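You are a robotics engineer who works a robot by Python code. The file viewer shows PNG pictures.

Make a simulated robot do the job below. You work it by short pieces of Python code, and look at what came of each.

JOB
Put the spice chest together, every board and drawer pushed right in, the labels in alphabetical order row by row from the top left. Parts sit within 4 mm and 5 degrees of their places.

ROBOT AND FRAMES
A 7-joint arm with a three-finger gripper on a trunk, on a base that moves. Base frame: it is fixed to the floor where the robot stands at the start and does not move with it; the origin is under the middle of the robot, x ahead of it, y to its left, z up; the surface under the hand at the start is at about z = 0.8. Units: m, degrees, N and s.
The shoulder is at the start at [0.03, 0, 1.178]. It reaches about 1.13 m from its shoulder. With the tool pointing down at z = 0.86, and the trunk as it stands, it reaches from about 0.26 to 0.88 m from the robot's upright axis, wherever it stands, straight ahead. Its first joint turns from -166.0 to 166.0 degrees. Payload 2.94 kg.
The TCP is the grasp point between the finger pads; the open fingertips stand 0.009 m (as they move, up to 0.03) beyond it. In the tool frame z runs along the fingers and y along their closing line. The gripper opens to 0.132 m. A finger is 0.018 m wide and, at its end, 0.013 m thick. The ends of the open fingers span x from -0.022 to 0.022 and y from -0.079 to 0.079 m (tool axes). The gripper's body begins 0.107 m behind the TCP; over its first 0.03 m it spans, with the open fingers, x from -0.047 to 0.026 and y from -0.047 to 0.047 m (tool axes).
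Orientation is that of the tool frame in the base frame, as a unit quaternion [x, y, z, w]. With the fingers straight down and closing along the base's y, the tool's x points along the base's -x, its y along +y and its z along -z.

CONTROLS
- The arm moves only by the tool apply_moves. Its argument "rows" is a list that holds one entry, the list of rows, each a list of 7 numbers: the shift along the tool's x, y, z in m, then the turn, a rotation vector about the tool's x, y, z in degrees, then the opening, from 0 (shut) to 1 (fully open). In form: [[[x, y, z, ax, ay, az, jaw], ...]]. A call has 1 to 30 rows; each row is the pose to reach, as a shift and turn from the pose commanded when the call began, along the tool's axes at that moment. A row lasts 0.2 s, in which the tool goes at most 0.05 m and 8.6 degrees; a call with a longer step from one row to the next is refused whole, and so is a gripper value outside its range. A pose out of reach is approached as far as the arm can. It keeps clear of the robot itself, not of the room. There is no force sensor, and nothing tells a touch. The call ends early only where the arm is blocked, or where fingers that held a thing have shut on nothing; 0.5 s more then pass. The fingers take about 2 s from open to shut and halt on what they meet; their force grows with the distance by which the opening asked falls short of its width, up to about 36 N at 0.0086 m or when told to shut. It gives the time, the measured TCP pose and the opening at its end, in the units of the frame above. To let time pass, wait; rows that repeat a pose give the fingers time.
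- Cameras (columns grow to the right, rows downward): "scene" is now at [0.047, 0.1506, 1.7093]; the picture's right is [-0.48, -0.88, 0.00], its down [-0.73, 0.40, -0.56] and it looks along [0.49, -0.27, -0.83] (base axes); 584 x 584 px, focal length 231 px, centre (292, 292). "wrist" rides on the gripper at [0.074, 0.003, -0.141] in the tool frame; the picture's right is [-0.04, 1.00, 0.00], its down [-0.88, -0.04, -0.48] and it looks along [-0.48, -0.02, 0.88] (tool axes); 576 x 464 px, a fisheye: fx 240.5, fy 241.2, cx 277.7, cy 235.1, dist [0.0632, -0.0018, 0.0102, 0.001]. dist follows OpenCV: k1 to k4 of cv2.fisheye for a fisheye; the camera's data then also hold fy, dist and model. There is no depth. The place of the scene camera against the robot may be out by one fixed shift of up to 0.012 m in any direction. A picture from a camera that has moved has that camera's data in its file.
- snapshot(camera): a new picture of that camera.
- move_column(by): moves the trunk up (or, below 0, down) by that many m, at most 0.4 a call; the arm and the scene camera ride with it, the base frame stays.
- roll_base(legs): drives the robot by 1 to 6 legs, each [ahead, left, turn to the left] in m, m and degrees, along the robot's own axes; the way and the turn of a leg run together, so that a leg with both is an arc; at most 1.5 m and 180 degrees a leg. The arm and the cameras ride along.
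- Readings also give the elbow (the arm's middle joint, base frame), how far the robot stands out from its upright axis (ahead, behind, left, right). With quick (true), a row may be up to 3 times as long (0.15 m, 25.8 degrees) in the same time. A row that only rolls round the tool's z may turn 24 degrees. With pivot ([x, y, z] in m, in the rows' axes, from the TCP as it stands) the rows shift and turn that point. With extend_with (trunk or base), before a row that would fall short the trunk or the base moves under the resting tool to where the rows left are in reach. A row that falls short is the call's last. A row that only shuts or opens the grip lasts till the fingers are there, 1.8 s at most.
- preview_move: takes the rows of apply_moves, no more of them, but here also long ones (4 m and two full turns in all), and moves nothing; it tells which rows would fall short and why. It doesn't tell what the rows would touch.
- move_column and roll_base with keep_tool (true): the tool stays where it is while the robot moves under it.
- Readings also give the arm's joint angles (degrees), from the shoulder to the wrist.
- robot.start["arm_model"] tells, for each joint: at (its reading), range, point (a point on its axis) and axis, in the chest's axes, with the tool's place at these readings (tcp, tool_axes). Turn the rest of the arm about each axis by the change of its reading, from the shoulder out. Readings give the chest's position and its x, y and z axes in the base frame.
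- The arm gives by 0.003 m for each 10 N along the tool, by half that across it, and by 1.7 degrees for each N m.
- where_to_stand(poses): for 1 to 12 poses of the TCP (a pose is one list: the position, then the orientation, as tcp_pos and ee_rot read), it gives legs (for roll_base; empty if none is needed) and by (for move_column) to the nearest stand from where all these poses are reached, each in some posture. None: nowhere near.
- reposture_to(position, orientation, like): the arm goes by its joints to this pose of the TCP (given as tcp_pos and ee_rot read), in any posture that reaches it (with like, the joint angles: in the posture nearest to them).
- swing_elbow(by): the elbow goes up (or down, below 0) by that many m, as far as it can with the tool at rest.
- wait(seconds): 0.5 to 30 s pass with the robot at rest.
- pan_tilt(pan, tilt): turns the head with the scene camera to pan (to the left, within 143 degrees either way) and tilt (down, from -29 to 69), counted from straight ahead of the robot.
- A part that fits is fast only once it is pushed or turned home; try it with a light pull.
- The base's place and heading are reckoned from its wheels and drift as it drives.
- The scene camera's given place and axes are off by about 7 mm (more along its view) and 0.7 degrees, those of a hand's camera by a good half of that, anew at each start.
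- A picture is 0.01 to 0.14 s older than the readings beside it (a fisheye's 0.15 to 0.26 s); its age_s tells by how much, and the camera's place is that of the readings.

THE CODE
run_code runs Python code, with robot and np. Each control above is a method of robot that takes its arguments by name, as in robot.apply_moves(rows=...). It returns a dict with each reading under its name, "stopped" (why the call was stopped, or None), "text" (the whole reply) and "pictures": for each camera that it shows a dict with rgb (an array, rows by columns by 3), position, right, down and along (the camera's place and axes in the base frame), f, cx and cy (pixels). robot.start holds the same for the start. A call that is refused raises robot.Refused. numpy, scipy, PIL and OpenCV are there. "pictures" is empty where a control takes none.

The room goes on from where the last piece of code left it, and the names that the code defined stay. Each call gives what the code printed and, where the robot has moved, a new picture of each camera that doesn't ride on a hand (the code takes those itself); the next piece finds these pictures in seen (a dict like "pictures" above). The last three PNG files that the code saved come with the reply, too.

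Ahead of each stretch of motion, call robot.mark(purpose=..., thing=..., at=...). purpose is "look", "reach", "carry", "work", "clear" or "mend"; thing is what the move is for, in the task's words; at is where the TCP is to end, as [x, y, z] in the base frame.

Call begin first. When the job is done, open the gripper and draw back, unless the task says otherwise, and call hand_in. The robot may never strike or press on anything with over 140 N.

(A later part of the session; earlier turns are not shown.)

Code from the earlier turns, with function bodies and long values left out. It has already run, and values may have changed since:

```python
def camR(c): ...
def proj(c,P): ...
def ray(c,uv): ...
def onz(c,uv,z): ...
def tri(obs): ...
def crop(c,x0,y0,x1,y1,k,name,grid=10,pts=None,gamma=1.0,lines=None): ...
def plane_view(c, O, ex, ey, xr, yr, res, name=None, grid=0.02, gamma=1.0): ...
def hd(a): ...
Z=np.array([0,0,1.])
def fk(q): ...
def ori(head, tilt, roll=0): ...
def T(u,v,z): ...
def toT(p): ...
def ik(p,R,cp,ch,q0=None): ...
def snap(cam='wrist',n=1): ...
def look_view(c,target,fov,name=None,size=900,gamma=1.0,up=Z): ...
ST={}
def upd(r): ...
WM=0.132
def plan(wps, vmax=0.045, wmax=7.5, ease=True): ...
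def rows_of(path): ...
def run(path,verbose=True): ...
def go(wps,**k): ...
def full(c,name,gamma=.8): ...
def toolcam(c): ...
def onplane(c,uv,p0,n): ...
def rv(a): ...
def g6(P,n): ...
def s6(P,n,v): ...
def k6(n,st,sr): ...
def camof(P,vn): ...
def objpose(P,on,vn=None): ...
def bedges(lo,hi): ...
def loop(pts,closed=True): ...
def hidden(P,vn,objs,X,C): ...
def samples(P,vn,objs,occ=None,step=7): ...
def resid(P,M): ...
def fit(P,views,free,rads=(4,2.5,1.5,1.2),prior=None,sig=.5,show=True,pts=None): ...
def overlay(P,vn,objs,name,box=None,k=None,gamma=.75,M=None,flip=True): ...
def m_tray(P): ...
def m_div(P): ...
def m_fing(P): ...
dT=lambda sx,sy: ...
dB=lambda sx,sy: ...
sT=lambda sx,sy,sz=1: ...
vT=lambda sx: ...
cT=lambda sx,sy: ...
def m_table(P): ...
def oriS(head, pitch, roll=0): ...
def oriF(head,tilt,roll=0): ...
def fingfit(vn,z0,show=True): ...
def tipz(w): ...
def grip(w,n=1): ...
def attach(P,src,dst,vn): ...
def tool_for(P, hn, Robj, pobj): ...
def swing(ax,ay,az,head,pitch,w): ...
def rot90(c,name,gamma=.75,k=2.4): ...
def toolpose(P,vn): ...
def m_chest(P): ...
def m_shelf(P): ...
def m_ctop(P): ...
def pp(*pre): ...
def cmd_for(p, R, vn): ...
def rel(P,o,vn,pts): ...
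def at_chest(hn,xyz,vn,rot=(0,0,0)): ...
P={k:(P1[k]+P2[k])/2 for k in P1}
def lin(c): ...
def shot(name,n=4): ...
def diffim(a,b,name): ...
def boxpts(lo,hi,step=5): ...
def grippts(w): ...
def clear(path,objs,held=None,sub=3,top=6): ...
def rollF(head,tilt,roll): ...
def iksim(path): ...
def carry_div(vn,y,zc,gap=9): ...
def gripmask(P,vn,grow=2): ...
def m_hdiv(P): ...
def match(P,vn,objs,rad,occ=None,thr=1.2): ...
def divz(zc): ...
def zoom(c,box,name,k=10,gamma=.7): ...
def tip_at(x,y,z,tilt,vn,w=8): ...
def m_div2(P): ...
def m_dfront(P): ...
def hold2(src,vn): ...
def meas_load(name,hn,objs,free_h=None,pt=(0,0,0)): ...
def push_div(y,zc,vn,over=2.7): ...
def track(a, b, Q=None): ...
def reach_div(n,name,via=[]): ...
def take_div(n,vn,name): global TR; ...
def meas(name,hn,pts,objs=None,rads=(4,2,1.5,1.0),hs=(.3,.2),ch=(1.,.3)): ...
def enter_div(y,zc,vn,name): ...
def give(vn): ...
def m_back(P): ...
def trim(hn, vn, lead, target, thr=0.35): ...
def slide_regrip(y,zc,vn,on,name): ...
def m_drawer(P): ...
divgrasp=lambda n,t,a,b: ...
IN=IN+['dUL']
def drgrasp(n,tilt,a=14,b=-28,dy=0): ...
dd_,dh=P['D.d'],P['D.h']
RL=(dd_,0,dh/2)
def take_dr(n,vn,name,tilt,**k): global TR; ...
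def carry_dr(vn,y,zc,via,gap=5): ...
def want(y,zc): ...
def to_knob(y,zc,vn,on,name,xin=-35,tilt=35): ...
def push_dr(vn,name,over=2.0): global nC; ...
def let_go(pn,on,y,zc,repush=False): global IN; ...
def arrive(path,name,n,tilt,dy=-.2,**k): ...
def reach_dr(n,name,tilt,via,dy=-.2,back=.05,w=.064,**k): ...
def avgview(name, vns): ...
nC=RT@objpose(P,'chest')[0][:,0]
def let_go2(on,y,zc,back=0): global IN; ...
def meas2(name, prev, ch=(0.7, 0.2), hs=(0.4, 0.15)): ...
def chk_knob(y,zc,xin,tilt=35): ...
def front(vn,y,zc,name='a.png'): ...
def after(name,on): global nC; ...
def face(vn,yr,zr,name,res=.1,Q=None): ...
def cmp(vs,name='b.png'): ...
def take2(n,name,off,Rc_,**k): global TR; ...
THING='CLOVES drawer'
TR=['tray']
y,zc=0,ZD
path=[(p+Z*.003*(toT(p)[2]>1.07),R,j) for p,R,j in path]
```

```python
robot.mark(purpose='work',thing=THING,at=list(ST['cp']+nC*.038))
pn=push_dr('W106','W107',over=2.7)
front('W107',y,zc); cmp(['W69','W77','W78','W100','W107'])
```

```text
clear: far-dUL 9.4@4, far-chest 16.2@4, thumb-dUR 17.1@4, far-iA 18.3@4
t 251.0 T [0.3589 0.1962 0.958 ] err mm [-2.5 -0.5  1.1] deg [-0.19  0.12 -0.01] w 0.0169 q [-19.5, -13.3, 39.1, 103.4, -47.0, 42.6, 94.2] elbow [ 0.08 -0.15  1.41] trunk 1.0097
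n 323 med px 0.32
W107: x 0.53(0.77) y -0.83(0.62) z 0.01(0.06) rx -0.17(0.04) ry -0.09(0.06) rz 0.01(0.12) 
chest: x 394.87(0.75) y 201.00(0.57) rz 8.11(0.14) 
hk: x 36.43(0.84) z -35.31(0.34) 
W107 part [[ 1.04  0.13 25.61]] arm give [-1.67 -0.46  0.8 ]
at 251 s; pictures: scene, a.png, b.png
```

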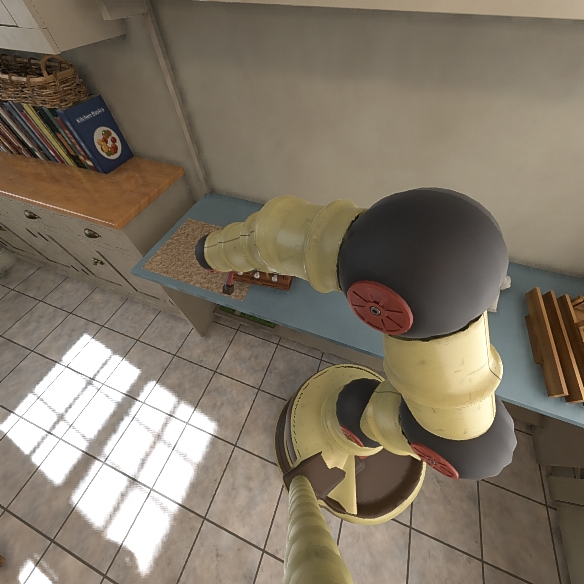

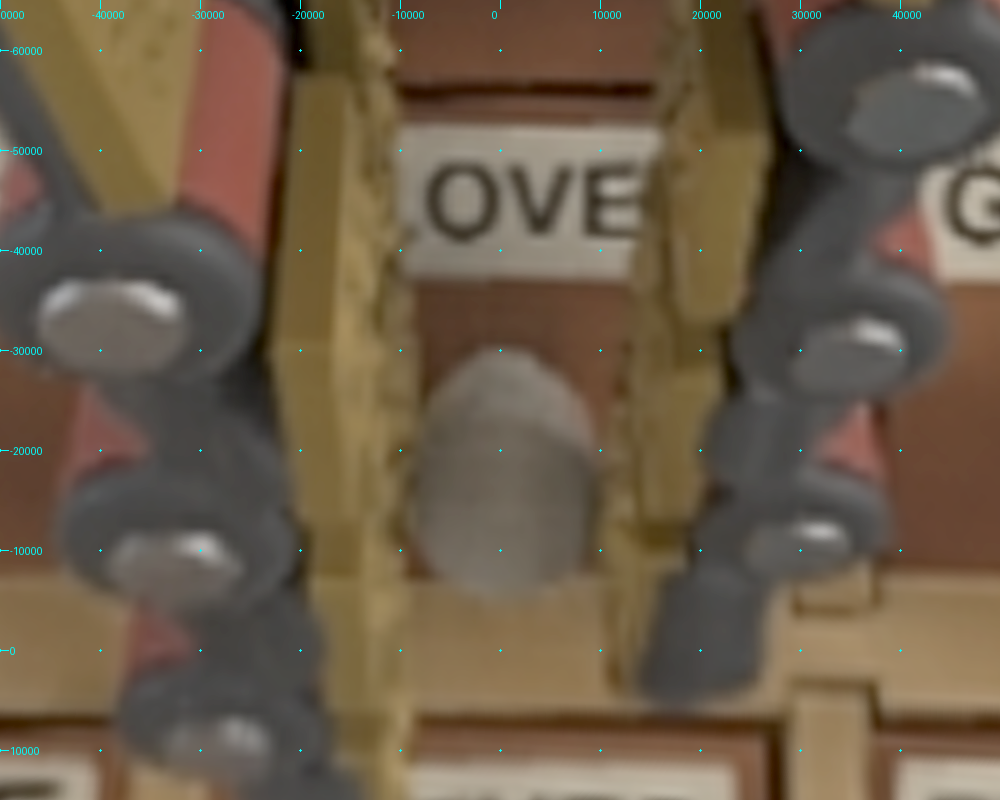

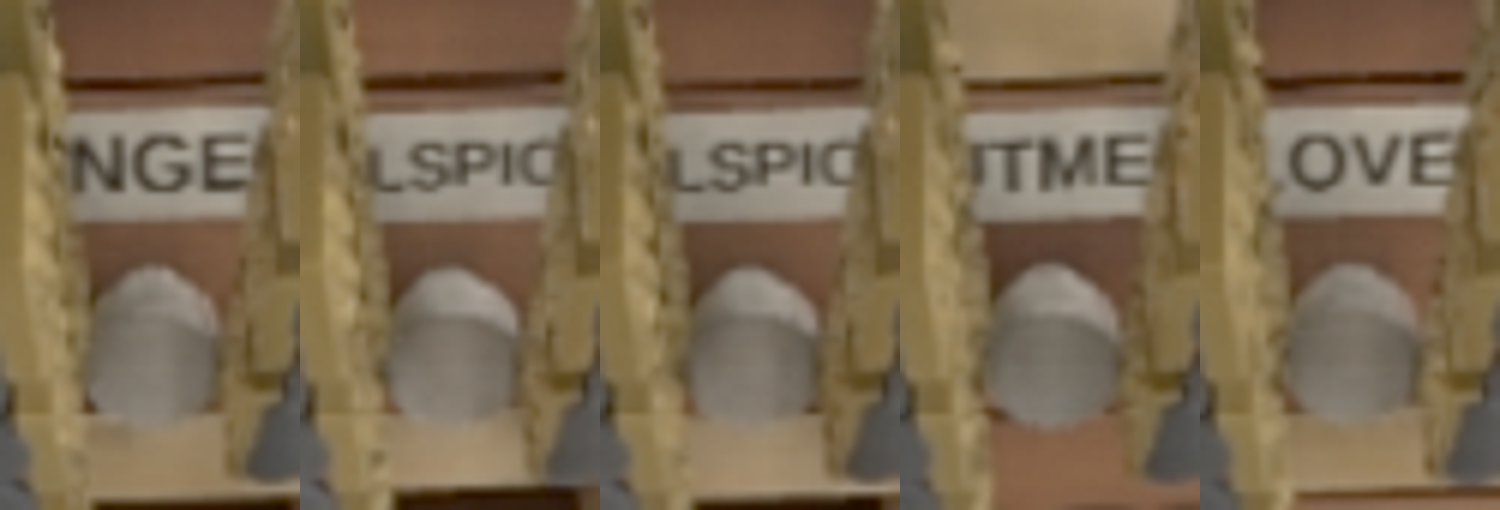

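```python
p=ST['cp']-nC*.002; R=ST['cR']; pe=p-nC*.115+Z*.035
robot.mark(purpose='clear',thing=THING,at=list(pe))
s6(P,'iC',(1.0,0,zc-24.95,0,0,0)); IN=IN+['iC']
path=[(p,R,ST['jaw']),(p,R,.027/WM),(p-nC*.016,R,.027/WM),(p-nC*.04+Z*.003,R,.04/WM),(p-nC*.065+Z*.012,R,.056/WM),(p-nC*.088+Z*.022,R,.072/WM),(p-nC*.106+Z*.031,R,.088/WM),(pe,R,.104/WM)]
clear(path,[o for o in IN if o!='iC'],top=4); print(robot.preview_move(rows=[rows_of(path)])['text'])
run(path); c=shot('W108')
fit(P,{'W108':IN+TR},{**k6('W108',1,.2),'chest.x':1,'chest.y':1,'chest.rz':.4},rads=(3,1.5,1.1))
Q=dict(P); fit(Q,{'W108':IN+TR},{o+'.x':2 for o in IN[1:]},rads=(1.5,1.1))
zoom(c,(180,150,380,320),'a.png',7)
overlay(P,'W108',IN,'b.png',box=(180,150,380,320))
```

```text
clear: far-dUL 2.8@1, far-iA 11.6@1, thumb-dUR 12.7@1, far-chest 14.6@0
every row is in reach
t 253.7 T [0.2446 0.1783 0.9944] err mm [-1.  -1.9  2.3] deg [-0.01  0.02 -0.09] w 0.1034 q [-34.8, -20.9, 37.7, 108.5, -43.3, 54.0, 102.5] elbow [ 0.06 -0.21  1.42] trunk 1.0097
n 220 med px 0.37
W108: x 0.37(0.71) y -0.12(0.73) z 0.45(0.30) rx -0.05(0.07) ry -0.20(0.11) rz 0.00(0.12) 
chest: x 394.04(0.66) y 200.84(0.62) rz 8.07(0.19) 
n 214 med px 0.34
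ishelf: x 1.93(0.25) 
dLR: x 1.39(0.67) 
dLL: x 1.04(0.70) 
dUR: x 0.65(0.60) 
dUL: x 2.45(0.58) 
iG: x 0.83(0.38) 
iA: x 0.52(0.44) 
iP: x 0.46(0.37) 
iM: x 0.67(0.37) 
iN: x 0.04(0.41) 
iC: x 0.75(0.40)
at 254 s; pictures: scene, a.png, b.png
```

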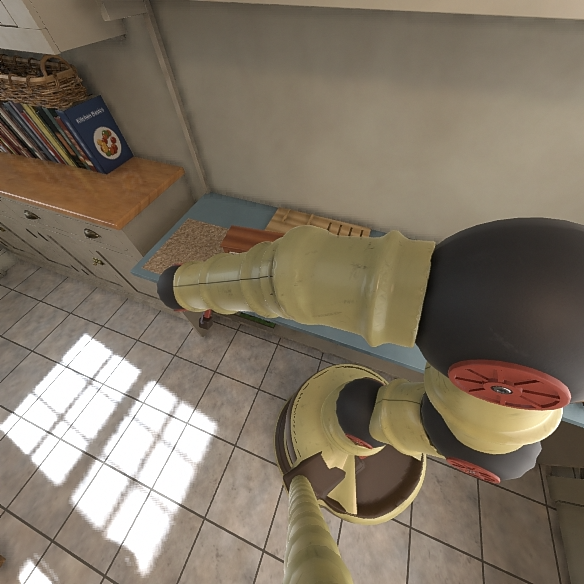

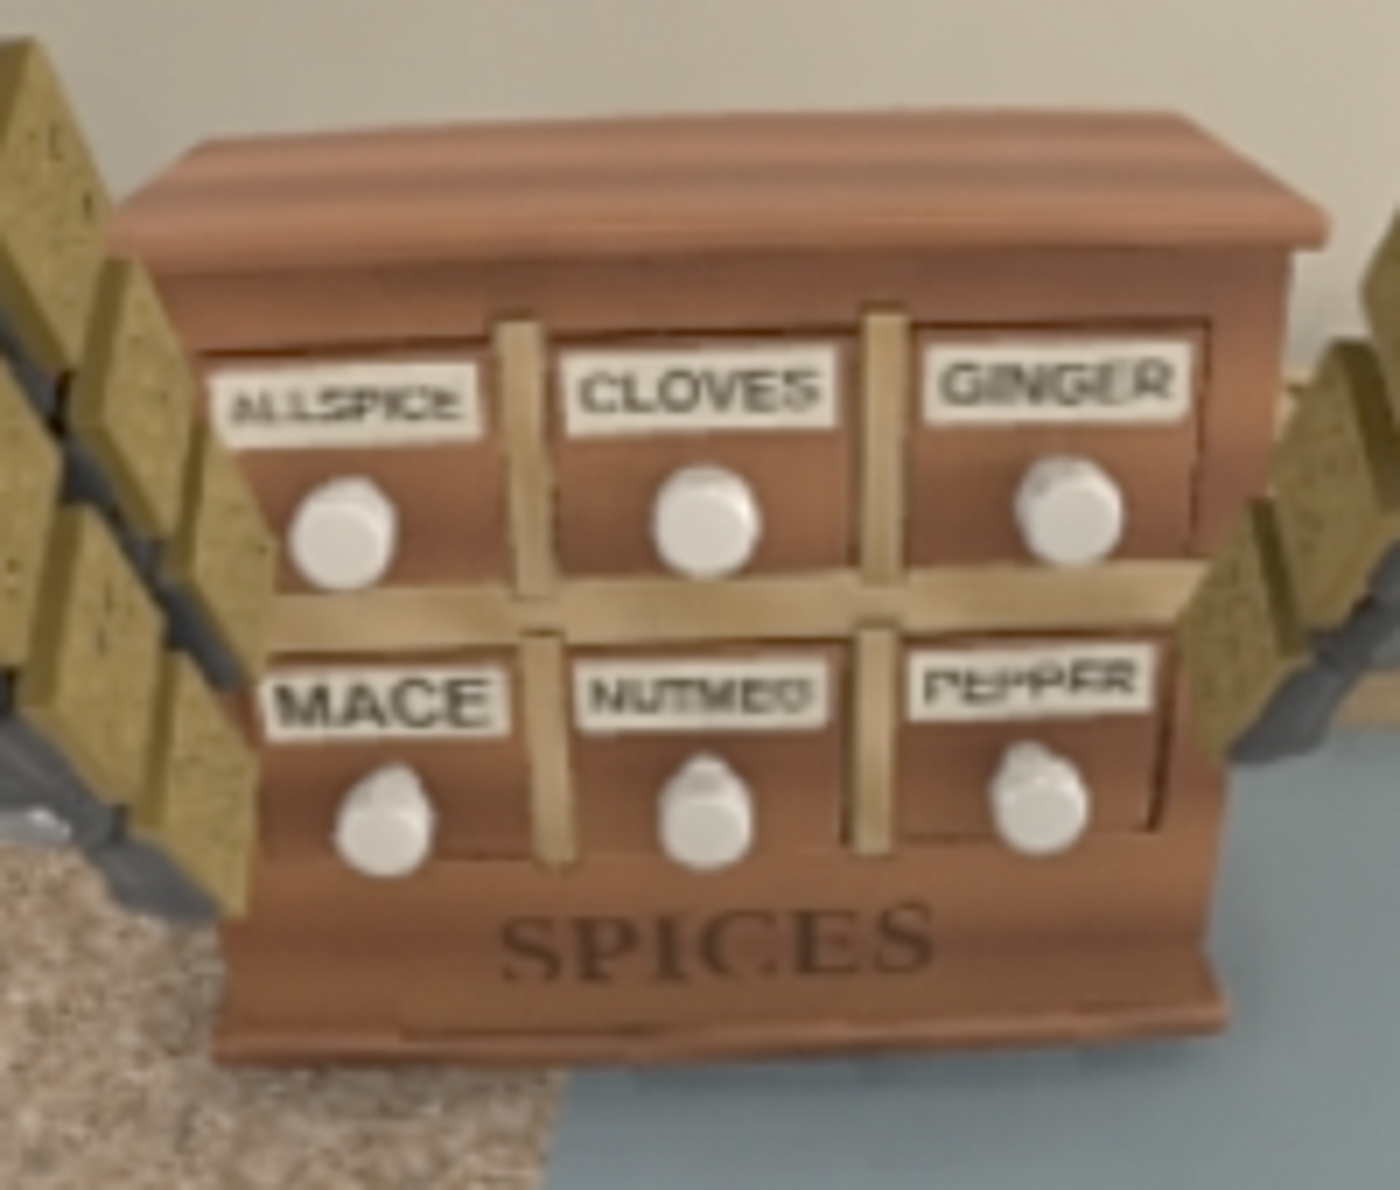

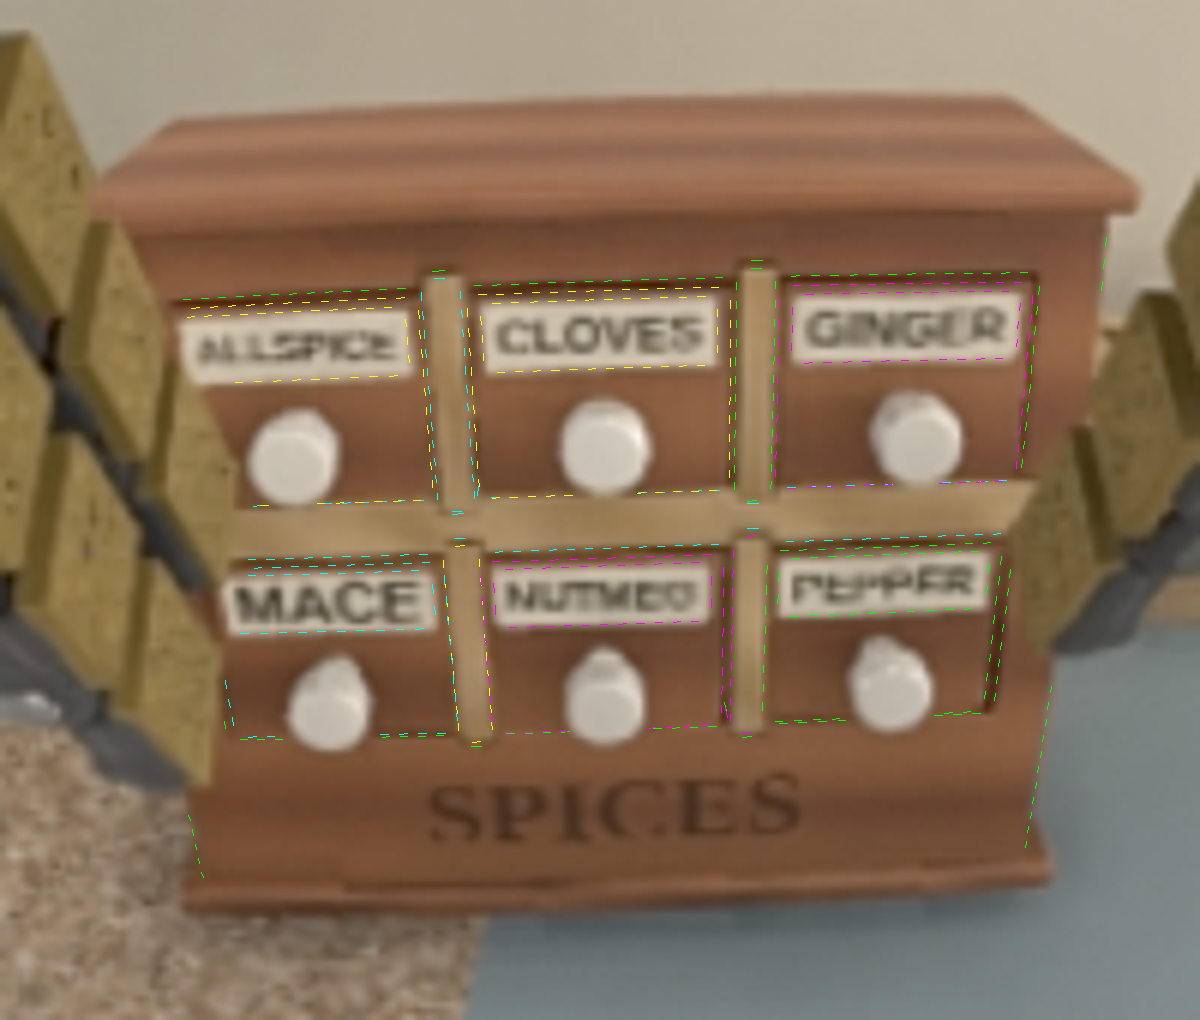

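Request:
hand_in()

```text
Handed in.
```

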